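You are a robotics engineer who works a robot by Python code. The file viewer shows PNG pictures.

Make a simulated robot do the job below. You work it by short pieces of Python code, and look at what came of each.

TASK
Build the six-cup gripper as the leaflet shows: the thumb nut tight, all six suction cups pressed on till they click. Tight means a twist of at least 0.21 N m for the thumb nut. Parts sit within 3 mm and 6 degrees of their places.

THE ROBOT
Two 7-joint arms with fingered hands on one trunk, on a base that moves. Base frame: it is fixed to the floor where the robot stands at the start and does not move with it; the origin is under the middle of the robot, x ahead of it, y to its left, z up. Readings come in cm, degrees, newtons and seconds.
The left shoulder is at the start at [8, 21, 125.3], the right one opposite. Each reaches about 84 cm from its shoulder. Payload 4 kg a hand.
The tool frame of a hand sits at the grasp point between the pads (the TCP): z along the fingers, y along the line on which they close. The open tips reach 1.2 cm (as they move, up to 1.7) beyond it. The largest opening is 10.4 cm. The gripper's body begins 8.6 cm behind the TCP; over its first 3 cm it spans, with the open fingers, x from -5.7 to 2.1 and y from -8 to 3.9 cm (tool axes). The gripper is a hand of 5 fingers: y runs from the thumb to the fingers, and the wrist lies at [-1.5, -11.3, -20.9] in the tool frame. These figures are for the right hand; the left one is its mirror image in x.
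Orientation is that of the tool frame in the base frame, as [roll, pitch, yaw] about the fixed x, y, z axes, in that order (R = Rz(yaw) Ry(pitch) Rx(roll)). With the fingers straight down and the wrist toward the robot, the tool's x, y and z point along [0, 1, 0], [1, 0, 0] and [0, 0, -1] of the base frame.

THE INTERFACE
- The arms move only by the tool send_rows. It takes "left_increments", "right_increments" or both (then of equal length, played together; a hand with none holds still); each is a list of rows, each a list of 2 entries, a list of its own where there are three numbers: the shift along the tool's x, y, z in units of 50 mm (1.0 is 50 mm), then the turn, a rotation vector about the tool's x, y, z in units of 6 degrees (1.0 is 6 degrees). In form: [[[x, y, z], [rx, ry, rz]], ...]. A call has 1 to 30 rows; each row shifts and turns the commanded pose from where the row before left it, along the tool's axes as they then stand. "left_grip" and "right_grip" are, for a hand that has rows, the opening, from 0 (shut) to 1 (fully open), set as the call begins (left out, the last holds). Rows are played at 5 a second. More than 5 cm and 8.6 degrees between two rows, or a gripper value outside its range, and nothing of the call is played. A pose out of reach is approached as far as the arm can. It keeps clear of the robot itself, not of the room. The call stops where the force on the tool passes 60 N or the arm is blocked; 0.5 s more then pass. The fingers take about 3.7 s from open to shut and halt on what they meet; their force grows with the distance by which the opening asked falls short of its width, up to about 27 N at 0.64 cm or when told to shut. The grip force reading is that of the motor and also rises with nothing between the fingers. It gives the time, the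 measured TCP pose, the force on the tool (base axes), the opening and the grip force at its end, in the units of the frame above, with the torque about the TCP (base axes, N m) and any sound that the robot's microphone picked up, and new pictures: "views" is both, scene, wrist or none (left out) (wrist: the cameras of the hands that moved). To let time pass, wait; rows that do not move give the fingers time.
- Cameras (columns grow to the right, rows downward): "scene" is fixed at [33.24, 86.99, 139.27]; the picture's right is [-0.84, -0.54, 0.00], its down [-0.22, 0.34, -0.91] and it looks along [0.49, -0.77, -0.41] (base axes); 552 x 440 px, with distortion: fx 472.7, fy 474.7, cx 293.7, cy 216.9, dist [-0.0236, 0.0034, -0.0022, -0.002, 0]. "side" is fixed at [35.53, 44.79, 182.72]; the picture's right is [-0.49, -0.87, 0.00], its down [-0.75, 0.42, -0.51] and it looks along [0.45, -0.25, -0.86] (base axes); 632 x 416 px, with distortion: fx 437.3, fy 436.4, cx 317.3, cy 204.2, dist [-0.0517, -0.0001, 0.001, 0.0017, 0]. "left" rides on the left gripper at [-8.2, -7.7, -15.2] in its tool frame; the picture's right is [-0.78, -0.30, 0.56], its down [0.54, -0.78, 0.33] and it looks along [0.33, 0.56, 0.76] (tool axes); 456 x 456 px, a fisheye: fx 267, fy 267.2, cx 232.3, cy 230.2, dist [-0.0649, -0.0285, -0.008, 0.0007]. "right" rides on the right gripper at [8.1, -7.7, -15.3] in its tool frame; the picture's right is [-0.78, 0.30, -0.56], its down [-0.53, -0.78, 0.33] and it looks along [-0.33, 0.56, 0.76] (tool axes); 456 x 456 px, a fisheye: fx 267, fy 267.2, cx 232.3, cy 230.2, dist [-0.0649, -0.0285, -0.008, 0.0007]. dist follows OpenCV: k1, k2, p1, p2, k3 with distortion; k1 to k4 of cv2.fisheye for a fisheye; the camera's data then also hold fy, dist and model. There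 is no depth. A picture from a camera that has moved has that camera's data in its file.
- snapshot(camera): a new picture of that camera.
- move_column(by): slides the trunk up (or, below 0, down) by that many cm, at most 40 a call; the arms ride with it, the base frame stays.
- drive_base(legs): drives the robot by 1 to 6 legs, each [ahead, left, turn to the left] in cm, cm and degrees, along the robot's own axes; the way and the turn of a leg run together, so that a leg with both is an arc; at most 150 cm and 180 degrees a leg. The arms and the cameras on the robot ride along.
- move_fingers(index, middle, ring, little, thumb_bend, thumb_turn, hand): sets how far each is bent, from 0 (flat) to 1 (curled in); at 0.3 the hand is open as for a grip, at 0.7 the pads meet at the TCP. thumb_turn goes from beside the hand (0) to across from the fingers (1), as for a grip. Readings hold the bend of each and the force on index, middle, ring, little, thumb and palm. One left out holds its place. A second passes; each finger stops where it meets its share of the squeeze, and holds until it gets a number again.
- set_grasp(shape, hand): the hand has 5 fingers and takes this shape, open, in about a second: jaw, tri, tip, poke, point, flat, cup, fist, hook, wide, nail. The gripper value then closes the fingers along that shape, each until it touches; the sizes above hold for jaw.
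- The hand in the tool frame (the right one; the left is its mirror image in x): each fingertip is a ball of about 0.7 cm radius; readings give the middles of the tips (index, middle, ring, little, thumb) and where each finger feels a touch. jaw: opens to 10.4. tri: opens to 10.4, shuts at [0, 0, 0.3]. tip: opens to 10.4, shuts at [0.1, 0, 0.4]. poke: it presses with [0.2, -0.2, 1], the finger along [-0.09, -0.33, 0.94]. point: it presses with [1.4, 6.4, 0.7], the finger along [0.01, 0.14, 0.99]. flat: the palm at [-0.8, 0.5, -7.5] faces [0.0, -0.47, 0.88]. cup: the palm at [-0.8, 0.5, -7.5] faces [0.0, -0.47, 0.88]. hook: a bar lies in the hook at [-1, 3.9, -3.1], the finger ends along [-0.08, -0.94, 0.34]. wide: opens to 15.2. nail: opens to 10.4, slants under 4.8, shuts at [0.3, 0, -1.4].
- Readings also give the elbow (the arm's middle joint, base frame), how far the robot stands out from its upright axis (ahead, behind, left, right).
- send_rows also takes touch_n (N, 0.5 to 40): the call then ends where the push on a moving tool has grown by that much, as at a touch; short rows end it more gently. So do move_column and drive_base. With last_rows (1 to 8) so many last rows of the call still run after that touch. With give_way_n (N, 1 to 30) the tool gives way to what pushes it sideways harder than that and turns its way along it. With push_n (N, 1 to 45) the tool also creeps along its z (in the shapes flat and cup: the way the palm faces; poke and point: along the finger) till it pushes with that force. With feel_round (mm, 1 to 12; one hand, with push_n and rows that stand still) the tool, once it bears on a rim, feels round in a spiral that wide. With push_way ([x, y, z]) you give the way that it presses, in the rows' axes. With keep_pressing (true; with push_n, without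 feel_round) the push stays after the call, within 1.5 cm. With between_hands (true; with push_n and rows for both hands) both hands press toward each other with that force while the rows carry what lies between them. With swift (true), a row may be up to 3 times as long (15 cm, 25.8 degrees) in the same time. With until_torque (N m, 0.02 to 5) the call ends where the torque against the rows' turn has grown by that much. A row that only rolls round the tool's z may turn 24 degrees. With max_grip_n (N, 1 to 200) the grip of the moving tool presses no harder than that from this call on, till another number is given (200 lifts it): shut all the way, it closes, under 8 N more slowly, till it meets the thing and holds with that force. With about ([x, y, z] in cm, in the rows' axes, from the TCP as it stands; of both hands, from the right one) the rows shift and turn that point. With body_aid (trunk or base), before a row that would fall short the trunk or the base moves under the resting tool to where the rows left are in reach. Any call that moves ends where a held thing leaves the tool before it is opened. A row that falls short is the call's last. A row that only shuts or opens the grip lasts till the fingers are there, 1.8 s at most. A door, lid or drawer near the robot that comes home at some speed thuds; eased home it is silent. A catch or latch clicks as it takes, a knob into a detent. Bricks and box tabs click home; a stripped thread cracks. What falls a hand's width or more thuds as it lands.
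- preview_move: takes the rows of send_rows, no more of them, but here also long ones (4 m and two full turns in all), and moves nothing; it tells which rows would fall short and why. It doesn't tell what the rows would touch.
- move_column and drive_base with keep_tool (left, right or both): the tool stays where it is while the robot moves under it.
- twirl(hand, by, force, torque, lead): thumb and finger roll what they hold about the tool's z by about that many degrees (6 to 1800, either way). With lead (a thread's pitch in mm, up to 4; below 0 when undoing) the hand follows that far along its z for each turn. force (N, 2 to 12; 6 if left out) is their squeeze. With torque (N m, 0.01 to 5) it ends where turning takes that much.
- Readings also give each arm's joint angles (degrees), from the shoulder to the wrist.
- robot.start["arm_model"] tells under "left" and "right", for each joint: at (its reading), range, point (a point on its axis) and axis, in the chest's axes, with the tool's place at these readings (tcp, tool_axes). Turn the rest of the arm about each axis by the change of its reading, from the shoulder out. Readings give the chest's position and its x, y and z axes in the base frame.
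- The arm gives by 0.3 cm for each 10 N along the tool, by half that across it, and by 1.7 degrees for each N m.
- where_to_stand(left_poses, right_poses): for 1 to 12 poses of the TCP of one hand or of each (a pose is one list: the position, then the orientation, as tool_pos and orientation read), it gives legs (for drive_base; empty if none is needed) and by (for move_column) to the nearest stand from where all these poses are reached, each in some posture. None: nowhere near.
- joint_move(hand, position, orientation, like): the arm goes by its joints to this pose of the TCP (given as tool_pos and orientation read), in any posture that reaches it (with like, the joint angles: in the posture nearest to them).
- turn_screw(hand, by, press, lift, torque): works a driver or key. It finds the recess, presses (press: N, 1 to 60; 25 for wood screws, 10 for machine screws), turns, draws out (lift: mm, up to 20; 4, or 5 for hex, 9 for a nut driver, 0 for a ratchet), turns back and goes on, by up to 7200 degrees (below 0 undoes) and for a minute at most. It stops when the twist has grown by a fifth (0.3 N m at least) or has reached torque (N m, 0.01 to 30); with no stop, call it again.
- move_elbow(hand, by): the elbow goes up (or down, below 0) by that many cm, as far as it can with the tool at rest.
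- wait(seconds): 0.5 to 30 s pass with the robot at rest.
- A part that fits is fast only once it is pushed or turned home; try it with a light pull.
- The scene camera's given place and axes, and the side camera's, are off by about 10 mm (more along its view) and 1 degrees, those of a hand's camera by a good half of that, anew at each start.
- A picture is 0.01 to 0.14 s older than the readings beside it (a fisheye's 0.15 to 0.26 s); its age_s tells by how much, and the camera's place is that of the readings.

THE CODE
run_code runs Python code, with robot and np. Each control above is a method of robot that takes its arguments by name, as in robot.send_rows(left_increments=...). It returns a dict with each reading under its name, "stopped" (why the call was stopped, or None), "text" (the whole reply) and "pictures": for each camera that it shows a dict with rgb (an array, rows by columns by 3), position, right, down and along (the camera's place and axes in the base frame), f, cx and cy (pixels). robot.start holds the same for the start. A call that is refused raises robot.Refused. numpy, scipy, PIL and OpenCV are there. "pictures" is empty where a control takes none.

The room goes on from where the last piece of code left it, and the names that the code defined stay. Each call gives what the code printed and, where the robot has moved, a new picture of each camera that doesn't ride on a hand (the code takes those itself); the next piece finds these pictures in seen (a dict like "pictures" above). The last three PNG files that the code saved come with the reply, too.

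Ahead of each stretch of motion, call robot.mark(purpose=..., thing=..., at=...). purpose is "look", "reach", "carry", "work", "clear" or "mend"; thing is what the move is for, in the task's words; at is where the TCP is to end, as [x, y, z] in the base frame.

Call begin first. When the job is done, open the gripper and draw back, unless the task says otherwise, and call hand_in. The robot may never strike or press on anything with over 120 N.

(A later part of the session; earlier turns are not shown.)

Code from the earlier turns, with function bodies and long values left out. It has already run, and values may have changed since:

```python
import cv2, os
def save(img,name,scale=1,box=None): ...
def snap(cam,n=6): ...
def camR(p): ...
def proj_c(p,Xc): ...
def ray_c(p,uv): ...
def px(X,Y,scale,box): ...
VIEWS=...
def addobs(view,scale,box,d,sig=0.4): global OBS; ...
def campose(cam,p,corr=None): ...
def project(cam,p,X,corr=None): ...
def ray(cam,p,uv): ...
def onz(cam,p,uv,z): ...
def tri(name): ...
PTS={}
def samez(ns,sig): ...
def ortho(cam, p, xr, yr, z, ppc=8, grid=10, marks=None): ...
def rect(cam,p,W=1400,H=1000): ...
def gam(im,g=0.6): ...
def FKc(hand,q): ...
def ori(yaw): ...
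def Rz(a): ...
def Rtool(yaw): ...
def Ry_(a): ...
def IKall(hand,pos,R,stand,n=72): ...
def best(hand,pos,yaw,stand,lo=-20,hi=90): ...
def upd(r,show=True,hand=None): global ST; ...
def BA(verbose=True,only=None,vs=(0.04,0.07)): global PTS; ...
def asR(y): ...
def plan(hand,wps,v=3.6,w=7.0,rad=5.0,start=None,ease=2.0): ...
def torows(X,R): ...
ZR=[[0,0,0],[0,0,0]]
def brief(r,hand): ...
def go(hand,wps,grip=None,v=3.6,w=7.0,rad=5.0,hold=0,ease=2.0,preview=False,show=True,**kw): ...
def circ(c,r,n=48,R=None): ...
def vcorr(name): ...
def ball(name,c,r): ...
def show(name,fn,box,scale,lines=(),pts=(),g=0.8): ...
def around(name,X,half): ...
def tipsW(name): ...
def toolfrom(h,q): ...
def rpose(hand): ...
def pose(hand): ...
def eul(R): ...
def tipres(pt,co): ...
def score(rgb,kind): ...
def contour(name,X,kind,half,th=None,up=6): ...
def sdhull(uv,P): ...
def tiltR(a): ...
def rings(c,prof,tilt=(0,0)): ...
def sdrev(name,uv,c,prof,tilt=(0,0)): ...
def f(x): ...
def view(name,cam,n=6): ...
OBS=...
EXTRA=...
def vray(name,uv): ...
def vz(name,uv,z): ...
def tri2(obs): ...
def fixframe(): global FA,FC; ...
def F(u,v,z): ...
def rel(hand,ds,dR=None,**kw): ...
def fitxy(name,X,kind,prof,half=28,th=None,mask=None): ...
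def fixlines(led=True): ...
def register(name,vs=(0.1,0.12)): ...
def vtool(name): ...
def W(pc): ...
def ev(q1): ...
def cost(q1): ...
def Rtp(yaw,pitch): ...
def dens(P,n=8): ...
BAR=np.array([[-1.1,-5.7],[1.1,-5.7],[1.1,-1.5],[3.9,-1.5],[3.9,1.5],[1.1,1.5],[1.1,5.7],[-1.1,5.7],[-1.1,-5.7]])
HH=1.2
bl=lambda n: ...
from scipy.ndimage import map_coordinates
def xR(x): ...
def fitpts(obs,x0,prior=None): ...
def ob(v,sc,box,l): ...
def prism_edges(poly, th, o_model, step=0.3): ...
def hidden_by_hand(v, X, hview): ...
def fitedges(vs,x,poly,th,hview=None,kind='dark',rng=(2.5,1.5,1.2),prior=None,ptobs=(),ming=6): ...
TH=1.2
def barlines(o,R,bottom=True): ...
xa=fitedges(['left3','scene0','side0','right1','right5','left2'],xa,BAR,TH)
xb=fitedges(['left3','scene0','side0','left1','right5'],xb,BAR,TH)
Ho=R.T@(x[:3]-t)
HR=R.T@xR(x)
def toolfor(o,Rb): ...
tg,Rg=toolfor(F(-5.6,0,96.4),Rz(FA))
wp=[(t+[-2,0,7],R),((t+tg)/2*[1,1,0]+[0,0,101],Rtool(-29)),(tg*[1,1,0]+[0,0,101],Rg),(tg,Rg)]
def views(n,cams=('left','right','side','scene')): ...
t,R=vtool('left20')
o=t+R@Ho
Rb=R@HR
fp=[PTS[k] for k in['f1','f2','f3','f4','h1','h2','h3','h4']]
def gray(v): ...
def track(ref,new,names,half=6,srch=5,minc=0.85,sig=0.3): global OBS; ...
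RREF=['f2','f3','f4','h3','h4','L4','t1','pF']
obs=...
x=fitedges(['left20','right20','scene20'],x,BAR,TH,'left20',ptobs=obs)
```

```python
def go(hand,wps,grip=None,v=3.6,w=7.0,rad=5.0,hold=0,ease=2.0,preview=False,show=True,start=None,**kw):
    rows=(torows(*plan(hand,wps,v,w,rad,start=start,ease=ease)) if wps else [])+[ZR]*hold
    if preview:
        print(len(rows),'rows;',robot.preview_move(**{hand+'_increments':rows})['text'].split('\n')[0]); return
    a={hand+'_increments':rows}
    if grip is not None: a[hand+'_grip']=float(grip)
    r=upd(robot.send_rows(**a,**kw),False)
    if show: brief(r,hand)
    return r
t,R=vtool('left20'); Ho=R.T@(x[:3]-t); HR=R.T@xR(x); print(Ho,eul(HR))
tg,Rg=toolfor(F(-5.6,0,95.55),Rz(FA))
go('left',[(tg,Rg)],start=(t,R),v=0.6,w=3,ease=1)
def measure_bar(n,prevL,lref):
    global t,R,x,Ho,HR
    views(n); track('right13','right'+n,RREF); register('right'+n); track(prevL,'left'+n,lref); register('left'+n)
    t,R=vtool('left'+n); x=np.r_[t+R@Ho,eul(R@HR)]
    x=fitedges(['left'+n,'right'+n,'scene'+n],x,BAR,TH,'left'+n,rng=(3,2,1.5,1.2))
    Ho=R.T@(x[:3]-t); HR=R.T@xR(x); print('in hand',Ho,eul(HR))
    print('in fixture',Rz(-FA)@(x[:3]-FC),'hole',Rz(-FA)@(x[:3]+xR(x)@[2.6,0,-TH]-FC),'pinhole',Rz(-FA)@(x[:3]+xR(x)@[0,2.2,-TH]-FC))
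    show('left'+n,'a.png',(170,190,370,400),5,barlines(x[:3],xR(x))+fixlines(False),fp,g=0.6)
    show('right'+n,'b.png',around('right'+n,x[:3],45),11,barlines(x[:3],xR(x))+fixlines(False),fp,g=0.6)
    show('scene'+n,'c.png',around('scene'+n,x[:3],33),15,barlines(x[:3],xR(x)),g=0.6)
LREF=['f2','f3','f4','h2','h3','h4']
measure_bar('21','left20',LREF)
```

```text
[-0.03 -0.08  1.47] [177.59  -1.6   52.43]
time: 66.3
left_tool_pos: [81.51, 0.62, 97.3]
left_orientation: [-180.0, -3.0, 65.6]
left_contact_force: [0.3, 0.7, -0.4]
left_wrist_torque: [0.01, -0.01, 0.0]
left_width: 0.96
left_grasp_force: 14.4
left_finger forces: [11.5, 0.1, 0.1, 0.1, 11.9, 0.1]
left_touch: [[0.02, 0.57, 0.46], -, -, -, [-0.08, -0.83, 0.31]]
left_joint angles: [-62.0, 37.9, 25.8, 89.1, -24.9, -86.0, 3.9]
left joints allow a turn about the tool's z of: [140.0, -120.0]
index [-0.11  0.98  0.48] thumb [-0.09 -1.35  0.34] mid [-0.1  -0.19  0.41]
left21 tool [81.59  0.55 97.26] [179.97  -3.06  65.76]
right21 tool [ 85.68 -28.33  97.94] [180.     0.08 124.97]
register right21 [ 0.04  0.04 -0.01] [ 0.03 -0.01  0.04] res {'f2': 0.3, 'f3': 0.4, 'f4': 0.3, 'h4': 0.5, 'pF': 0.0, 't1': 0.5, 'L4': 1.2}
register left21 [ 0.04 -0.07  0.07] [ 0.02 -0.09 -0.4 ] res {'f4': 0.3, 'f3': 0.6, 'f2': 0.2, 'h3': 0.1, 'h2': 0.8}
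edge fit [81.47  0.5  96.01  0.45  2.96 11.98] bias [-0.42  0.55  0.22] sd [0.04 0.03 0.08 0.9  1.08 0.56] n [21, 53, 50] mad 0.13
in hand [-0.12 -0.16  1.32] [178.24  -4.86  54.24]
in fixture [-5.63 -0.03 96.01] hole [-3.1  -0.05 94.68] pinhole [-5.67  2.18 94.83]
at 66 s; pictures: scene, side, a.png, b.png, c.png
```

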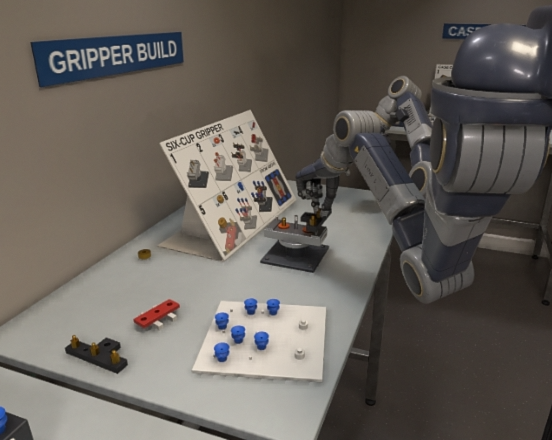

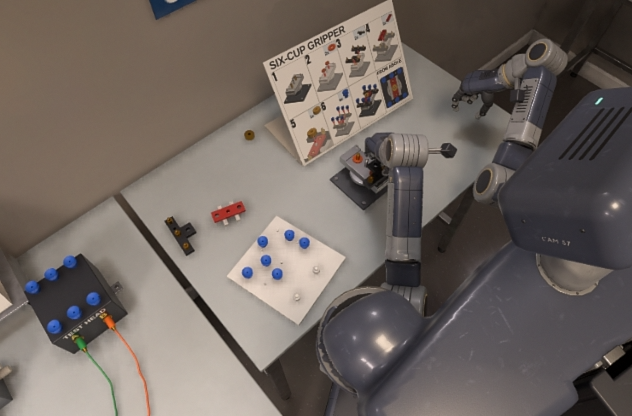

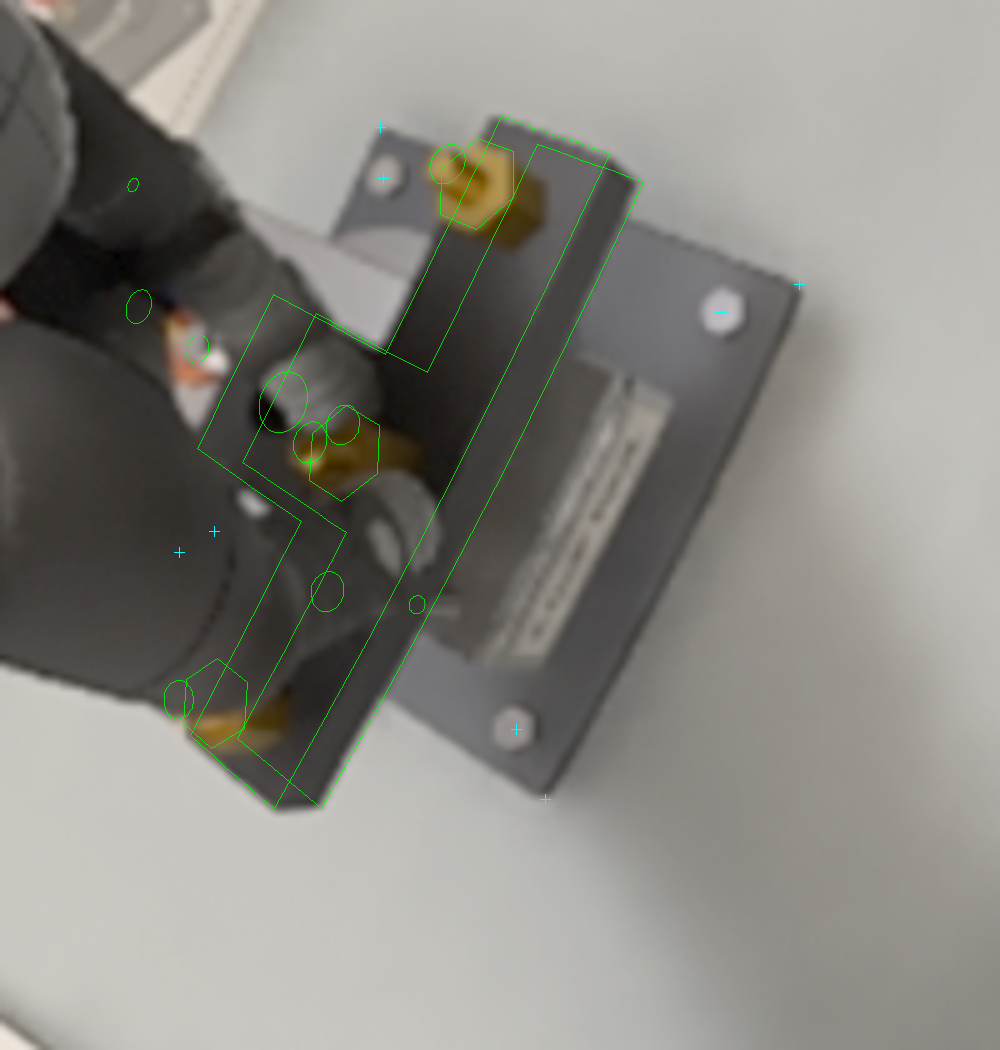

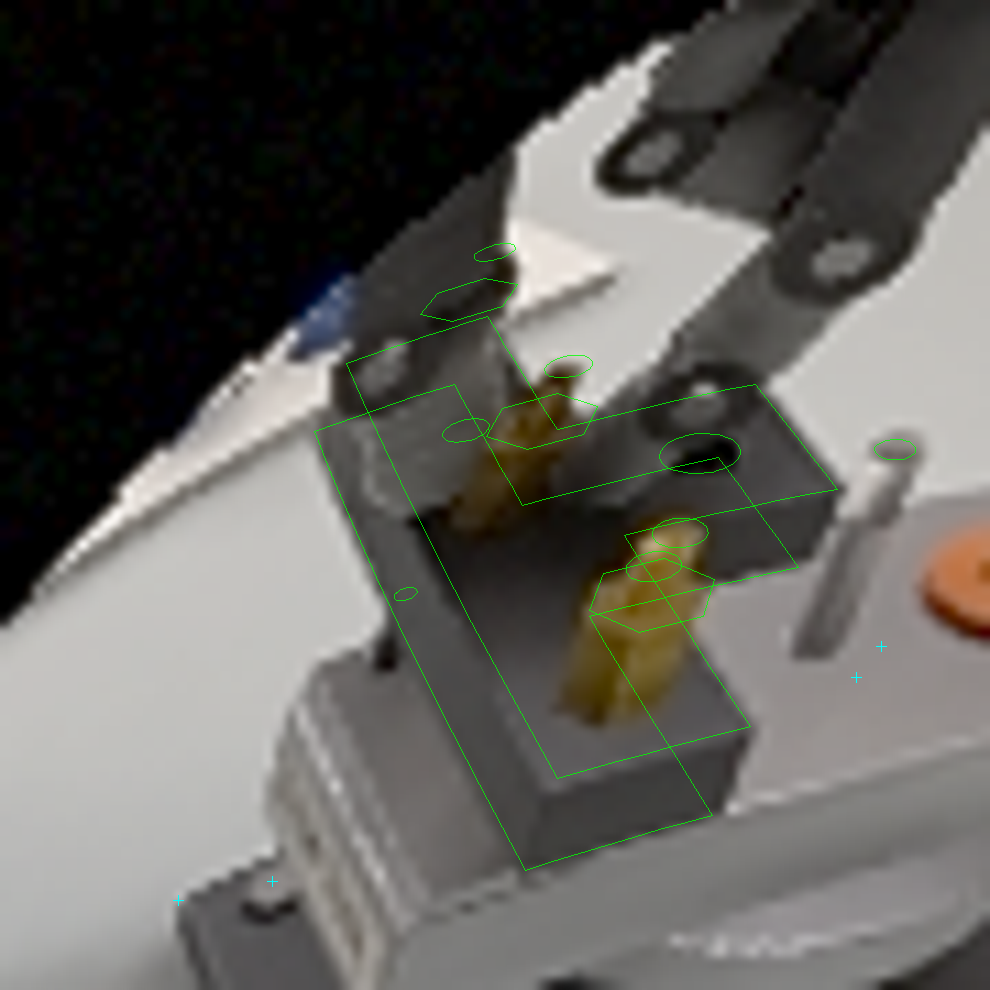

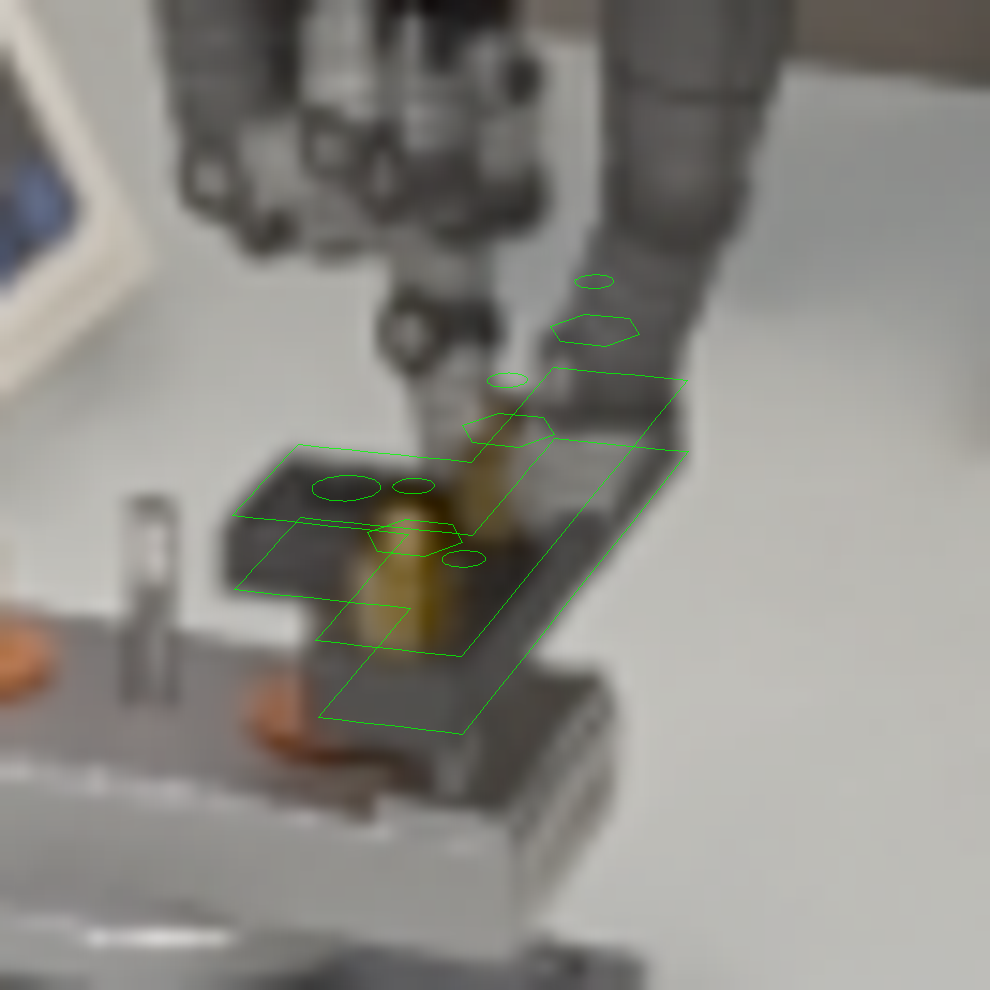

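```python
for c in('left','right','scene'):
    q=snap(c,6); print(c,np.abs(q['rgb'].astype(int)-VIEWS[c+'21'][1]['rgb']).max(),q['position'],VIEWS[c+'21'][1]['position'])
show('left21','a.png',(195,200,315,365),7,g=0.5)
show('right21','b.png',(52,28,122,98),15,g=0.5)
show('scene21','c.png',(286,196,336,246),20,g=0.5)
```

```text
left 4 [ 70.89  -4.5  111.99] [ 70.89  -4.5  111.99]
right 3 [ 74.72 -26.1  113.21] [ 74.72 -26.1  113.21]
scene 3 [ 33.24  86.99 139.27] [ 33.24  86.99 139.27]
at 66 s; pictures: a.png, b.png, c.png
```

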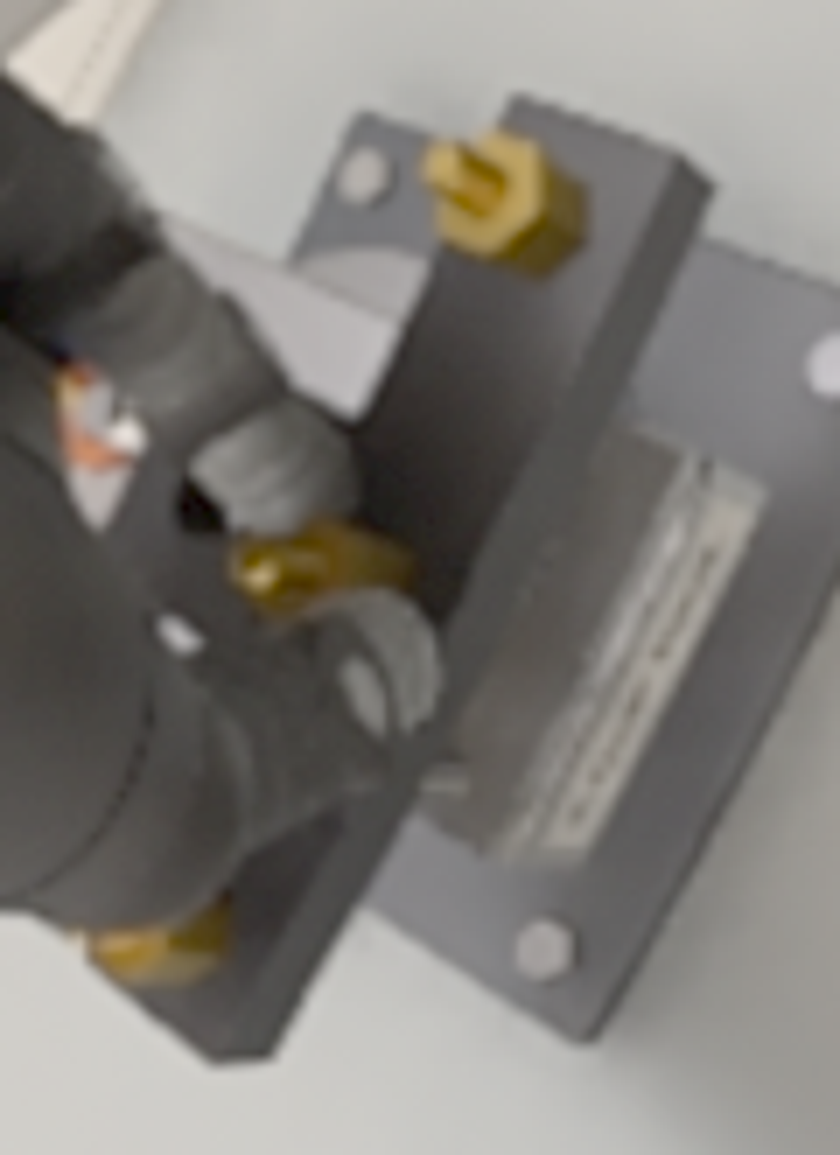

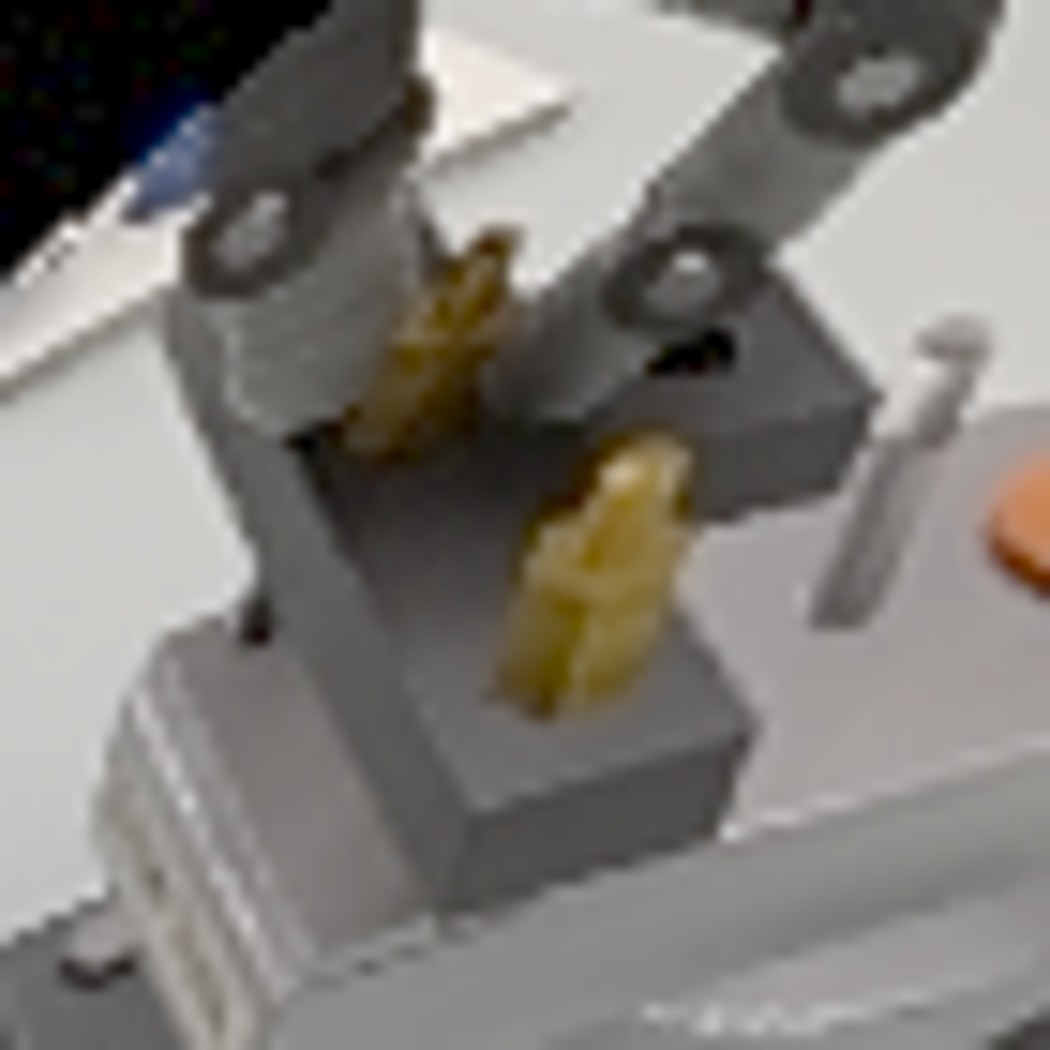

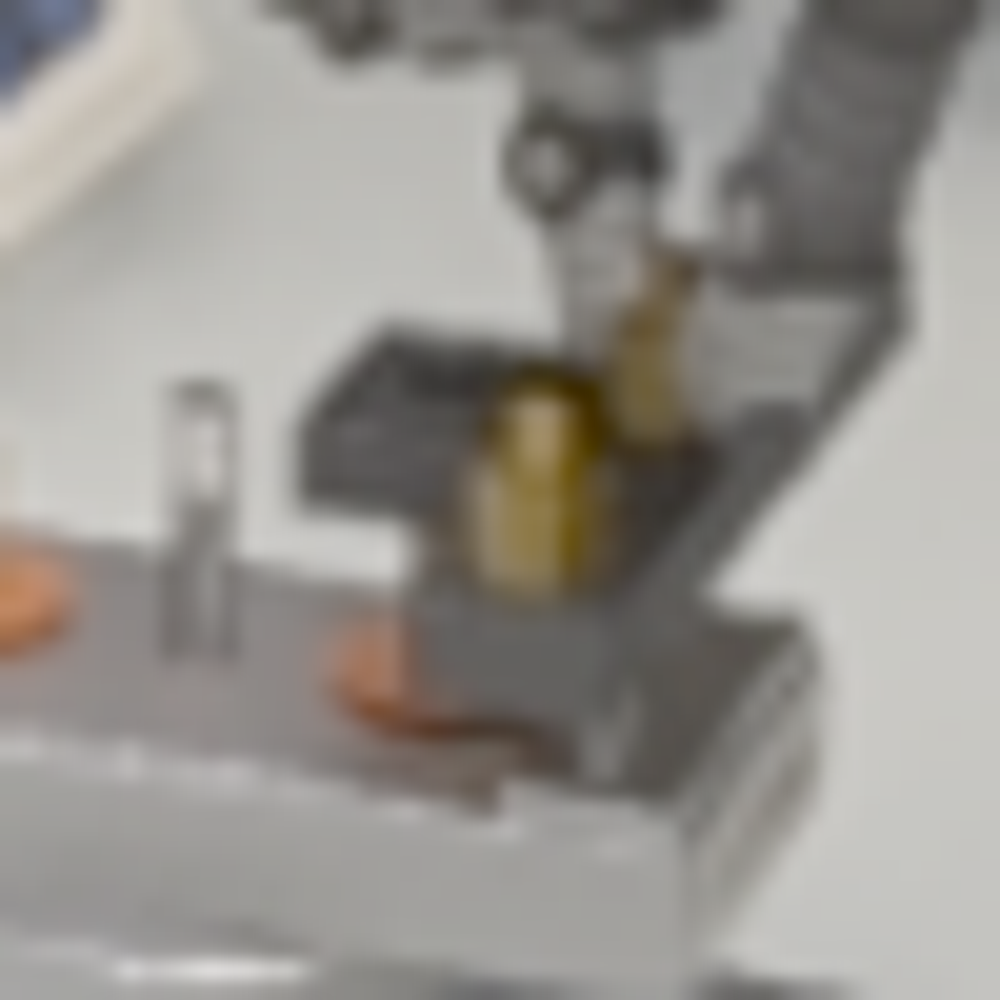

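```python
addobs('left21',7,(195,200),dict(h4=(363,174),h2=(543,950),f4=(357,110),f2=(586,1050)),0.3); addobs('left21',5,(170,190),dict(h3=(722,311),f3=(801,287)),0.3)
addobs('scene21',20,(286,196),dict(stud=(203,390)),0.3)
EXTRA.append(samez(['h3','h4'],0.02))
for v in ['left4','left5','left6']: VIEWS.pop(v,None)
BA(only=['pF','pN','stud','pinN','f2','f3','f4','h2','h3','h4'],vs=(0.09,0.1)); fixframe()
obs=ob('left21',7,(195,200),[((1.1,-5.7,0),(517,93)),((-1.1,-5.7,0),(679,152)),((-1.1,-5.7,-TH),(715,187)),((-1.1,5.7,0),(214,1063)),((-1.1,5.7,-TH),(272,1058)),((1.1,-1.5,0),(357,420)),((0,-4.4,HH),(487,195))])+\
 ob('right21',15,(52,28),[((-1.1,5.7,-TH),(162,322)),((1.1,-5.7,-TH),(715,832)),((1.1,-5.7,0),(755,724)),((-1.1,-5.7,0),(476,814)),((-1.1,-5.7,-TH),(440,922)),((3.9,-1.5,0),(877,396)),((3.9,-1.5,-TH),(830,490)),((2.6,0,0),(688,350))])+\
 ob('scene21',20,(286,196),[((3.9,1.5,-TH),(299,505)),((3.9,1.5,0),(297,420)),((3.9,-1.5,0),(383,324)),((-1.1,-5.7,-TH),(912,330)),((1.1,5.7,-TH),(408,705))])
x=fitpts(obs,x); t,R=vtool('left21'); print(t,eul(R),R.T@(x[:3]-t))
print('in fixture',Rz(-FA)@(x[:3]-FC),'hole',Rz(-FA)@(x[:3]+xR(x)@[2.6,0,-TH]-FC),'pinhole',Rz(-FA)@(x[:3]+xR(x)@[0,2.2,-TH]-FC),'pin',Rz(-FA)@(PTS['pinN']-FC))
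show('left21','a.png',(195,200,315,365),6,barlines(x[:3],xR(x))+fixlines(False),g=0.5)
show('right21','b.png',(52,28,122,98),13,barlines(x[:3],xR(x))+fixlines(False),g=0.5)
show('scene21','c.png',(286,196,336,246),18,barlines(x[:3],xR(x))+fixlines(False),g=0.5)
```

```text
scene [-0.02  0.68  1.36  0.53  0.29 -0.26] [0.2  0.2  0.17 0.1  0.11 0.1 ]
side [ 0.82  0.03 -0.25  0.04 -0.25 -0.01] [0.3  0.35 0.19 0.18 0.15 0.09]
left [-0.74 -0.07 -0.69 -0.03  0.67 -0.46] [0.07 0.07 0.12 0.1  0.11 0.09]
right [-0.06 -0.3  -0.11 -0.09  0.16 -0.31] [0.06 0.06 0.11 0.08 0.08 0.07]
left0 [ 0.03  0.02 -0.02 -0.05  0.01  0.  ]
right0 [-0.02  0.03 -0.04 -0.08  0.   -0.06]
left1 [ 0.    0.03  0.06 -0.01 -0.07  0.04]
right1 [-0.02  0.   -0.01  0.05 -0.05 -0.06]
right2 [ 0.08  0.02  0.   -0.02  0.02 -0.14]
right3 [-0.01 -0.03 -0.01 -0.01  0.03  0.14]
right5 [ 0.04  0.   -0.07  0.09  0.05  0.13]
right6 [-0.01 -0.02 -0.05  0.01  0.13  0.06]
right7 [-0.05  0.07 -0.03 -0.08 -0.09 -0.05]
right8 [ 0.03  0.05  0.08 -0.09 -0.04 -0.06]
right11 [-0.02 -0.07  0.02  0.08  0.03 -0.01]
right12 [0.04 0.   0.05 0.02 0.03 0.02]
right13 [-0.01  0.03 -0.01 -0.04 -0.05 -0.03]
left2 [-0.03 -0.    0.06  0.04  0.01  0.  ]
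left3 [ 0.02  0.   -0.06 -0.    0.07  0.01]
left20 [ 0.1  -0.01 -0.08  0.02  0.14  0.09]
right20 [-0.02 -0.05  0.02  0.02 -0.01  0.03]
left21 [-0.03 -0.06  0.04  0.   -0.08 -0.32]
right21 [-0.01 -0.04  0.01  0.03 -0.01  0.03]
f2 [79.2   6.6  85.48] [0.06 0.05 0.12] side0:0.4 left0:0.9 scene0:0.3 right0:0.2 right1:0.3 right5:0.5 right6:0.3 right7:0.3 right8:0.2 right11:0.3 right12:0.1 right13:0.3 right20:0.4 left20:0.2 right21:0.3 left21:0.3
f3 [82.07 -5.91 85.5 ] [0.07 0.05 0.12] side0:0.2 left0:0.4 scene0:0.6 right0:0.4 right5:0.5 right11:0.2 right12:0.5 right13:0.4 right20:0.3 left20:0.3 right21:0.3 left21:0.6
f4 [94.64 -3.08 85.5 ] [0.08 0.06 0.13] right5:0.3 right0:0.6 right13:0.2 right20:0.2 left20:0.5 right21:0.2 left21:0.2
h2 [80.72  5.69 86.04] [0.06 0.05 0.12] right5:0.5 right1:0.2 right0:0.1 side0:0.2 right11:0.1 right12:0.1 left20:0.3 left21:0.6
h3 [83.05 -4.41 86.02] [0.07 0.05 0.12] right5:0.3 right0:0.0 right11:0.3 right12:0.5 right13:0.3 left20:0.4 left21:0.2
h4 [93.16 -2.15 86.01] [0.08 0.06 0.13] right5:0.5 right13:0.1 right20:0.2 left20:0.1 right21:0.2 left21:0.3
pF [89.87  2.43 94.08] [0.07 0.05 0.12] side0:0.6 scene0:0.2 right0:0.5 right1:0.1 left1:0.7 right8:0.1 right13:0.2 right20:0.0 right21:0.0
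pN [84.02  1.11 94.09] [0.06 0.05 0.12] side0:0.2 scene0:0.4 right0:0.6 right1:0.3 right5:0.2 right6:0.2 right7:0.1 right8:0.0 right12:0.1 right13:0.1
pinN [81.    2.66 93.37] [0.06 0.05 0.12] right5:0.2 right1:0.1 right6:0.1 right7:0.2 right8:0.1 right11:0.3 right12:0.2 right13:0.1
stud [86.94  1.77 95.12] [0.07 0.05 0.12] side0:0.3 scene0:0.4 right0:0.5 right1:0.3 left1:0.3 right5:0.2 right6:0.2 right7:0.2 right8:0.2 right13:0.2 scene21:0.5
[86.94  1.77  0.  ] 12.69416049387508
pts fit [81.53  0.6  95.89 -0.21  1.01 11.75] res [0.7 0.7 0.6 0.4 0.4 1.5 0.5 0.6 0.5 0.4 1.7 1.  0.3 0.6 0.2 0.1 0.5 0.6 0.3 0.7]
[81.66  0.52 97.28] [179.8   -2.94  66.03] [-0.06 -0.15  1.38]
in fixture [-5.54  0.04 95.89] hole [-2.96 -0.01 94.65] pinhole [-5.52  2.24 94.69] pin [-5.6   2.17 93.37]
at 66 s; pictures: a.png, b.png, c.png
```

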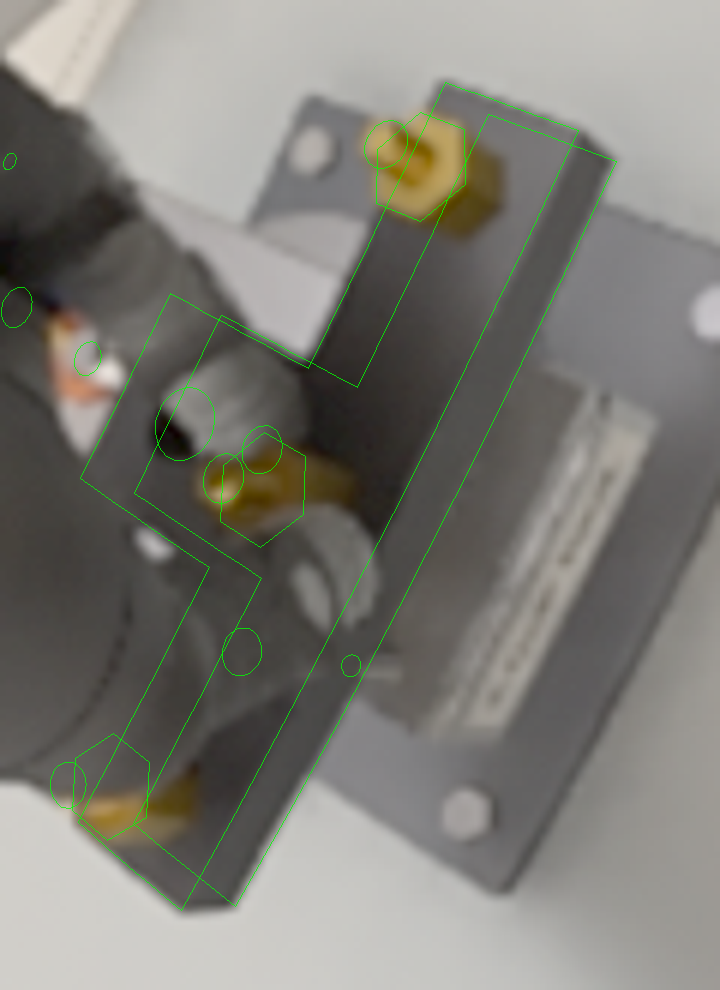

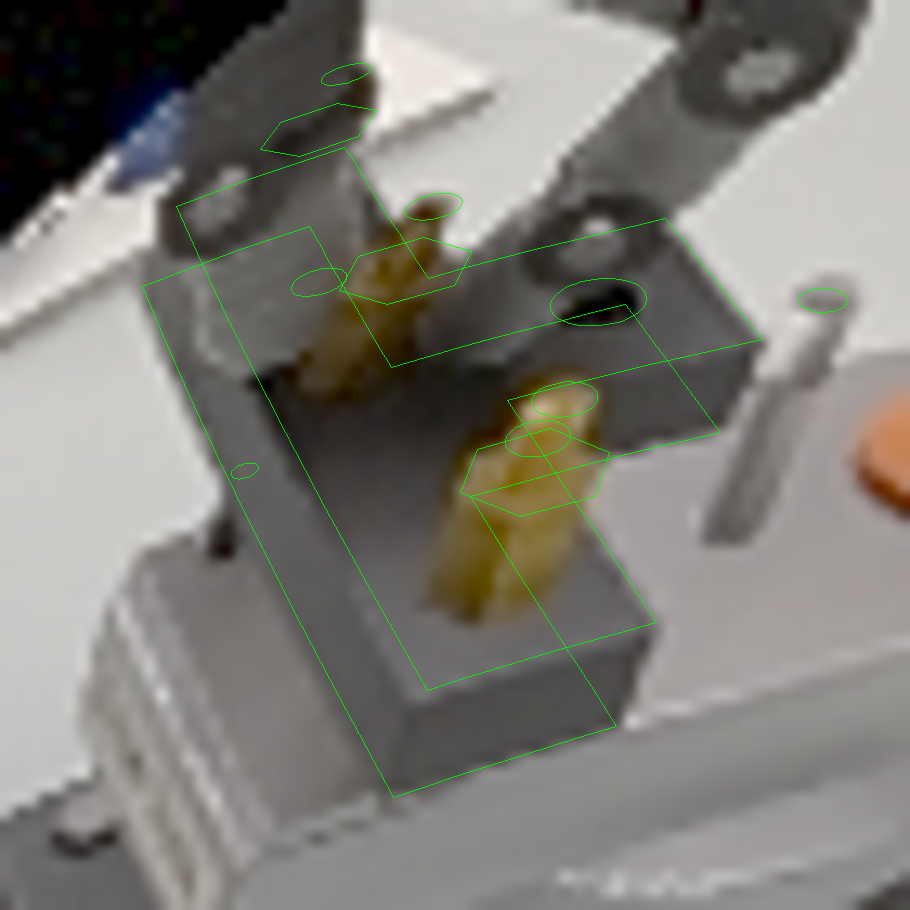

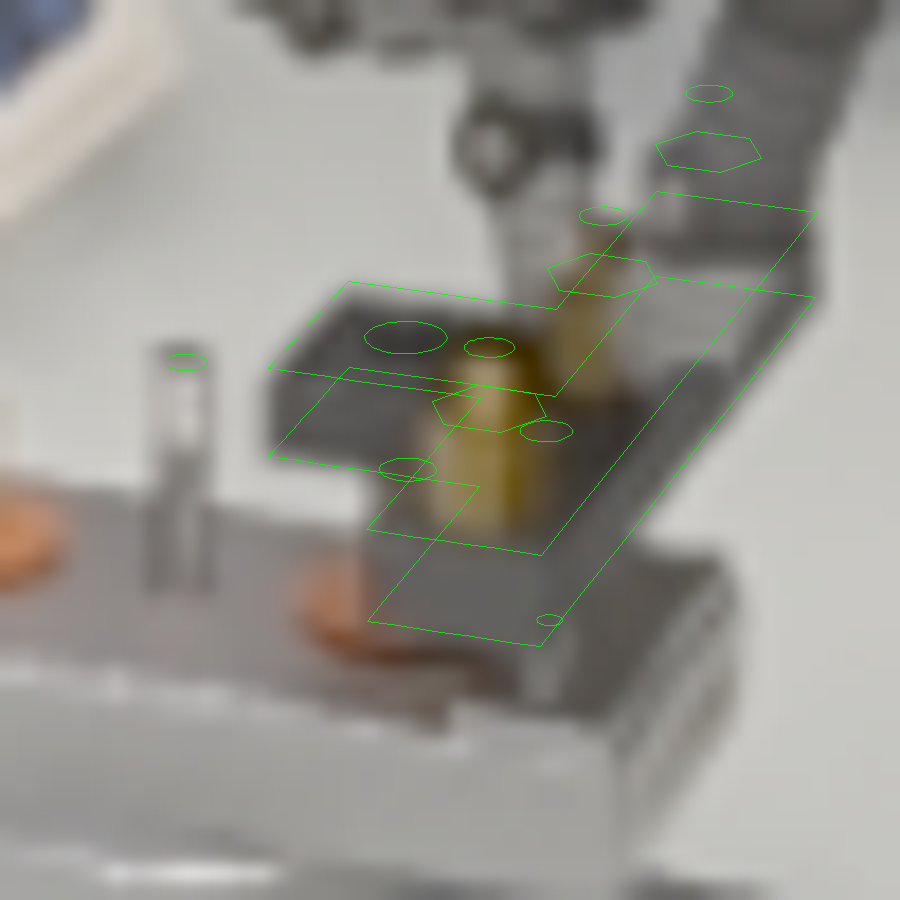

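```python
Ho=R.T@(x[:3]-t); HR=R.T@xR(x)
d=Rz(FA)@[-0.05,-0.03,0]
rel('left',[d+[0,0,-0.3],d+[0,0,-2.7]],v=0.3,rad=0.1,ease=1,touch_n=3)
views('22'); t,R=vtool('left22'); o=t+R@Ho; print(Rz(-FA)@(o-FC))
seatN=barlines(F(-5.6,0,93.35),Rz(FA))
show('left22','a.png',(170,190,370,400),5,seatN+fixlines(False),g=0.6)
show('right22','b.png',(42,28,132,108),11,seatN+fixlines(False),g=0.6)
show('scene22','c.png',(276,200,342,256),15,seatN,g=0.6)
```

```text
time: 68.5
left_tool_pos: [81.47, 0.64, 95.67]
left_orientation: [-180.0, -3.0, 65.6]
left_contact_force: [1.0, -1.0, 0.5]
left_wrist_torque: [0.0, 0.04, -0.03]
left_width: 0.99
left_grasp_force: 14.1
left_finger forces: [12.3, 0.0, 0.0, 0.1, 12.5, 0.0]
left_touch: [[0.01, 0.66, 0.28], -, -, -, [0.17, -0.68, 0.28]]
left_joint angles: [-62.2, 35.9, 25.9, 88.5, -24.2, -83.9, 5.0]
left joints allow a turn about the tool's z of: [140.0, -120.0]
stopped in row 8 (left hand): the force on the tool changed by as much as was asked; the commanded pose now lies on the row's line, as far along as the tool got
index [-0.03  1.04  0.35] thumb [ 0.07 -1.22  0.25] mid [ 0.02 -0.09  0.3 ]
left22 tool [81.43  0.63 95.64] [-179.89   -2.99   65.75]
right22 tool [ 85.69 -28.34  97.93] [-180.      0.07  124.97]
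[-5.75  0.21 94.26]
at 69 s; pictures: scene, side, a.png, b.png, c.png
```

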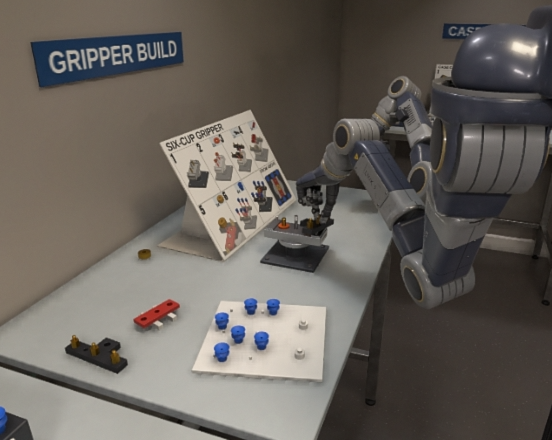

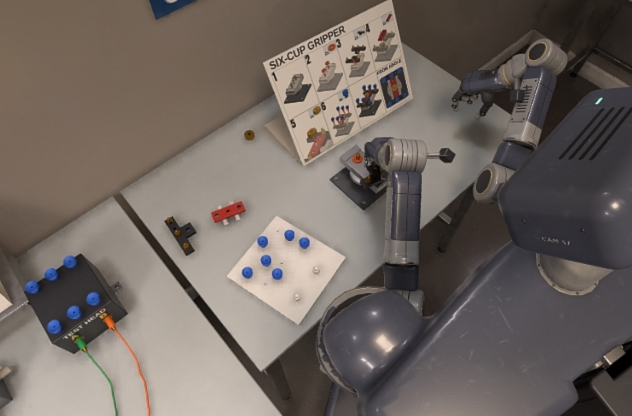

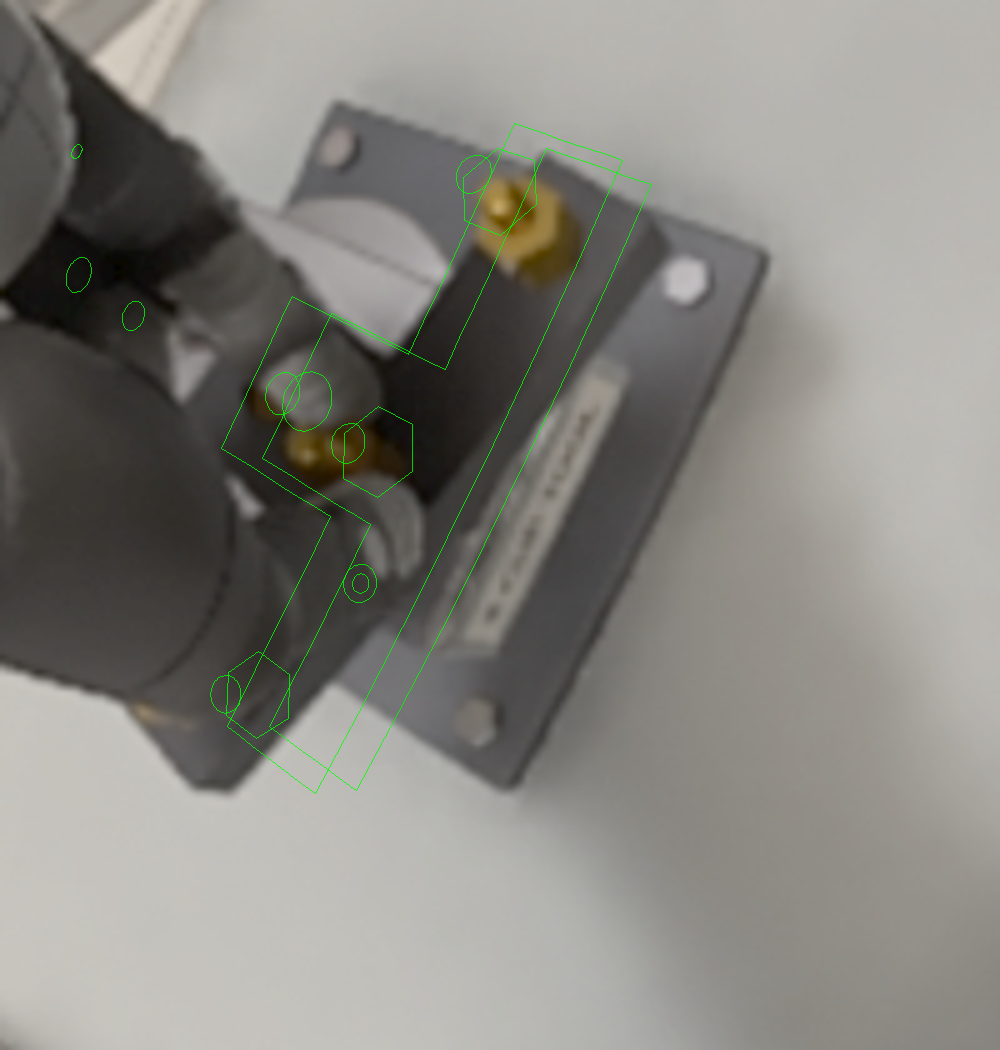

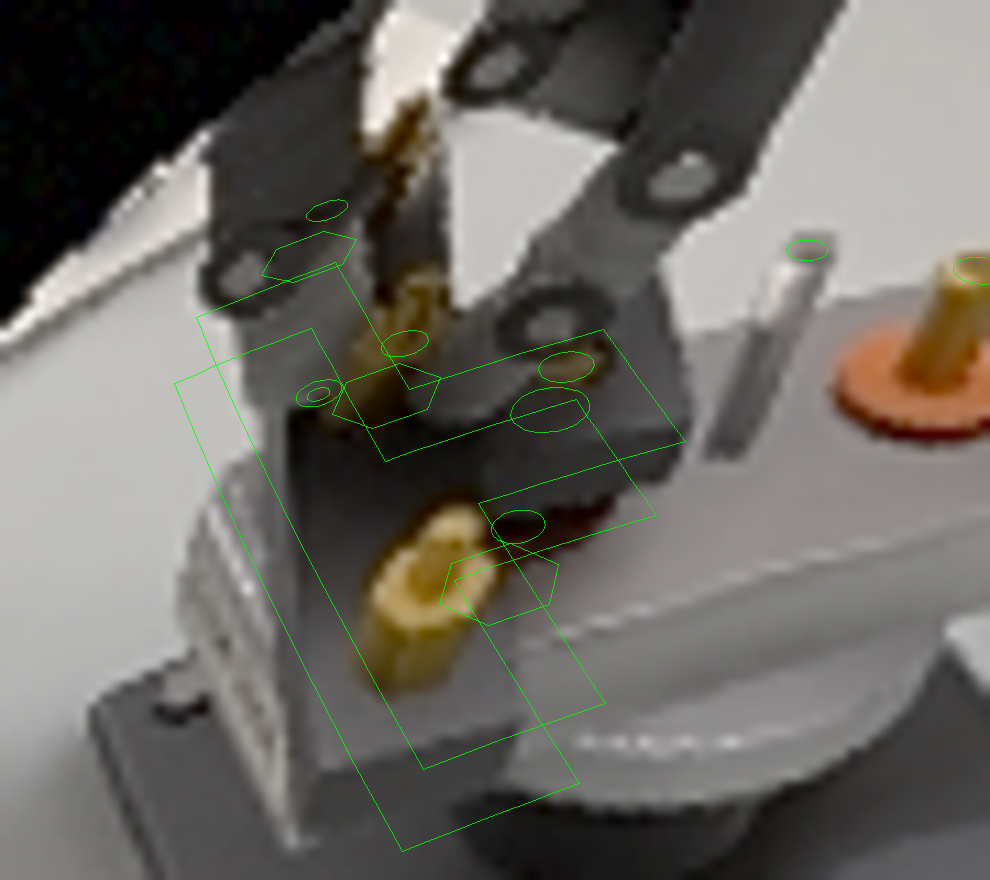

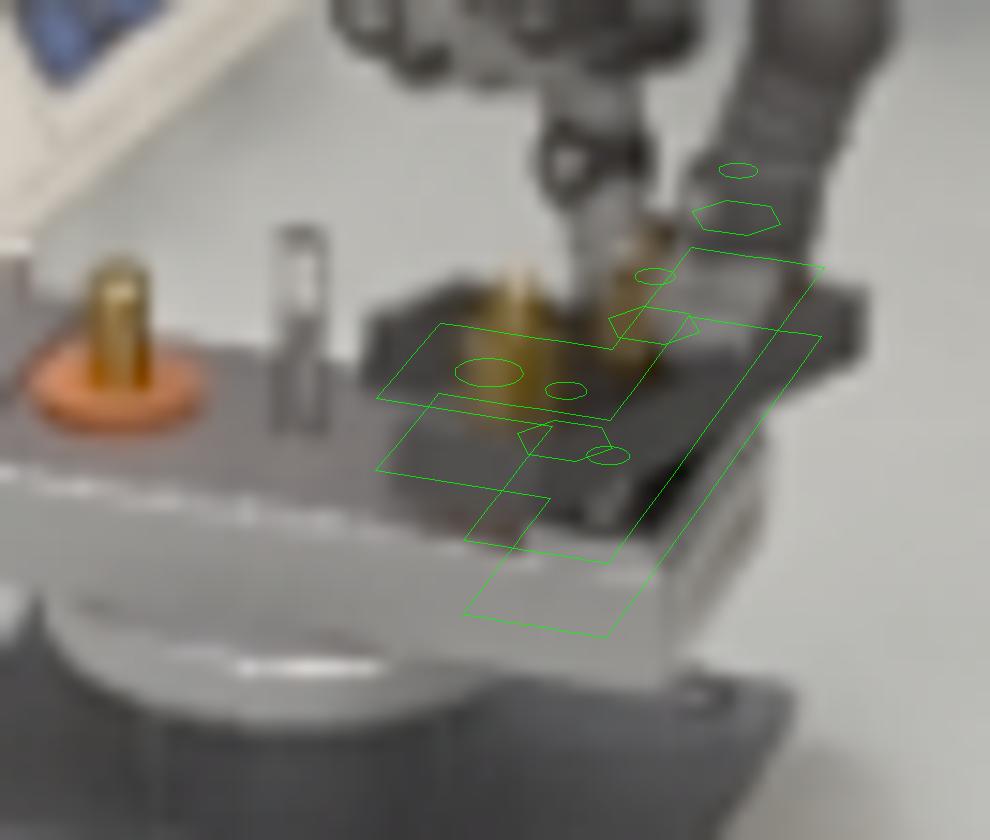

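```python
track('right13','right22',RREF); register('right22')
addobs('left22',5,(170,190),dict(f4=(334,101),f3=(768,251),f2=(512,794),h4=(337,146),h3=(686,280),h2=(478,719)),0.3); register('left22')
show('left22','a.png',(185,200,315,365),7,g=0.5)
show('right22','b.png',(52,30,122,110),13,g=0.5)
show('scene22','c.png',(290,200,340,250),20,g=0.5)
```

```text
register right22 [ 0.06  0.1  -0.03] [ 0.   -0.03 -0.02] res {'f2': 0.4, 'f3': 0.3, 'f4': 0.2, 'h3': 0.4, 'h4': 0.2, 'pF': 0.2, 'L4': 0.6}
register left22 [-0.   -0.02  0.  ] [0.05 0.11 0.29] res {'f4': 0.5, 'f3': 0.1, 'f2': 0.6, 'h4': 0.4, 'h3': 0.1, 'h2': 0.2}
at 69 s; pictures: a.png, b.png, c.png
```

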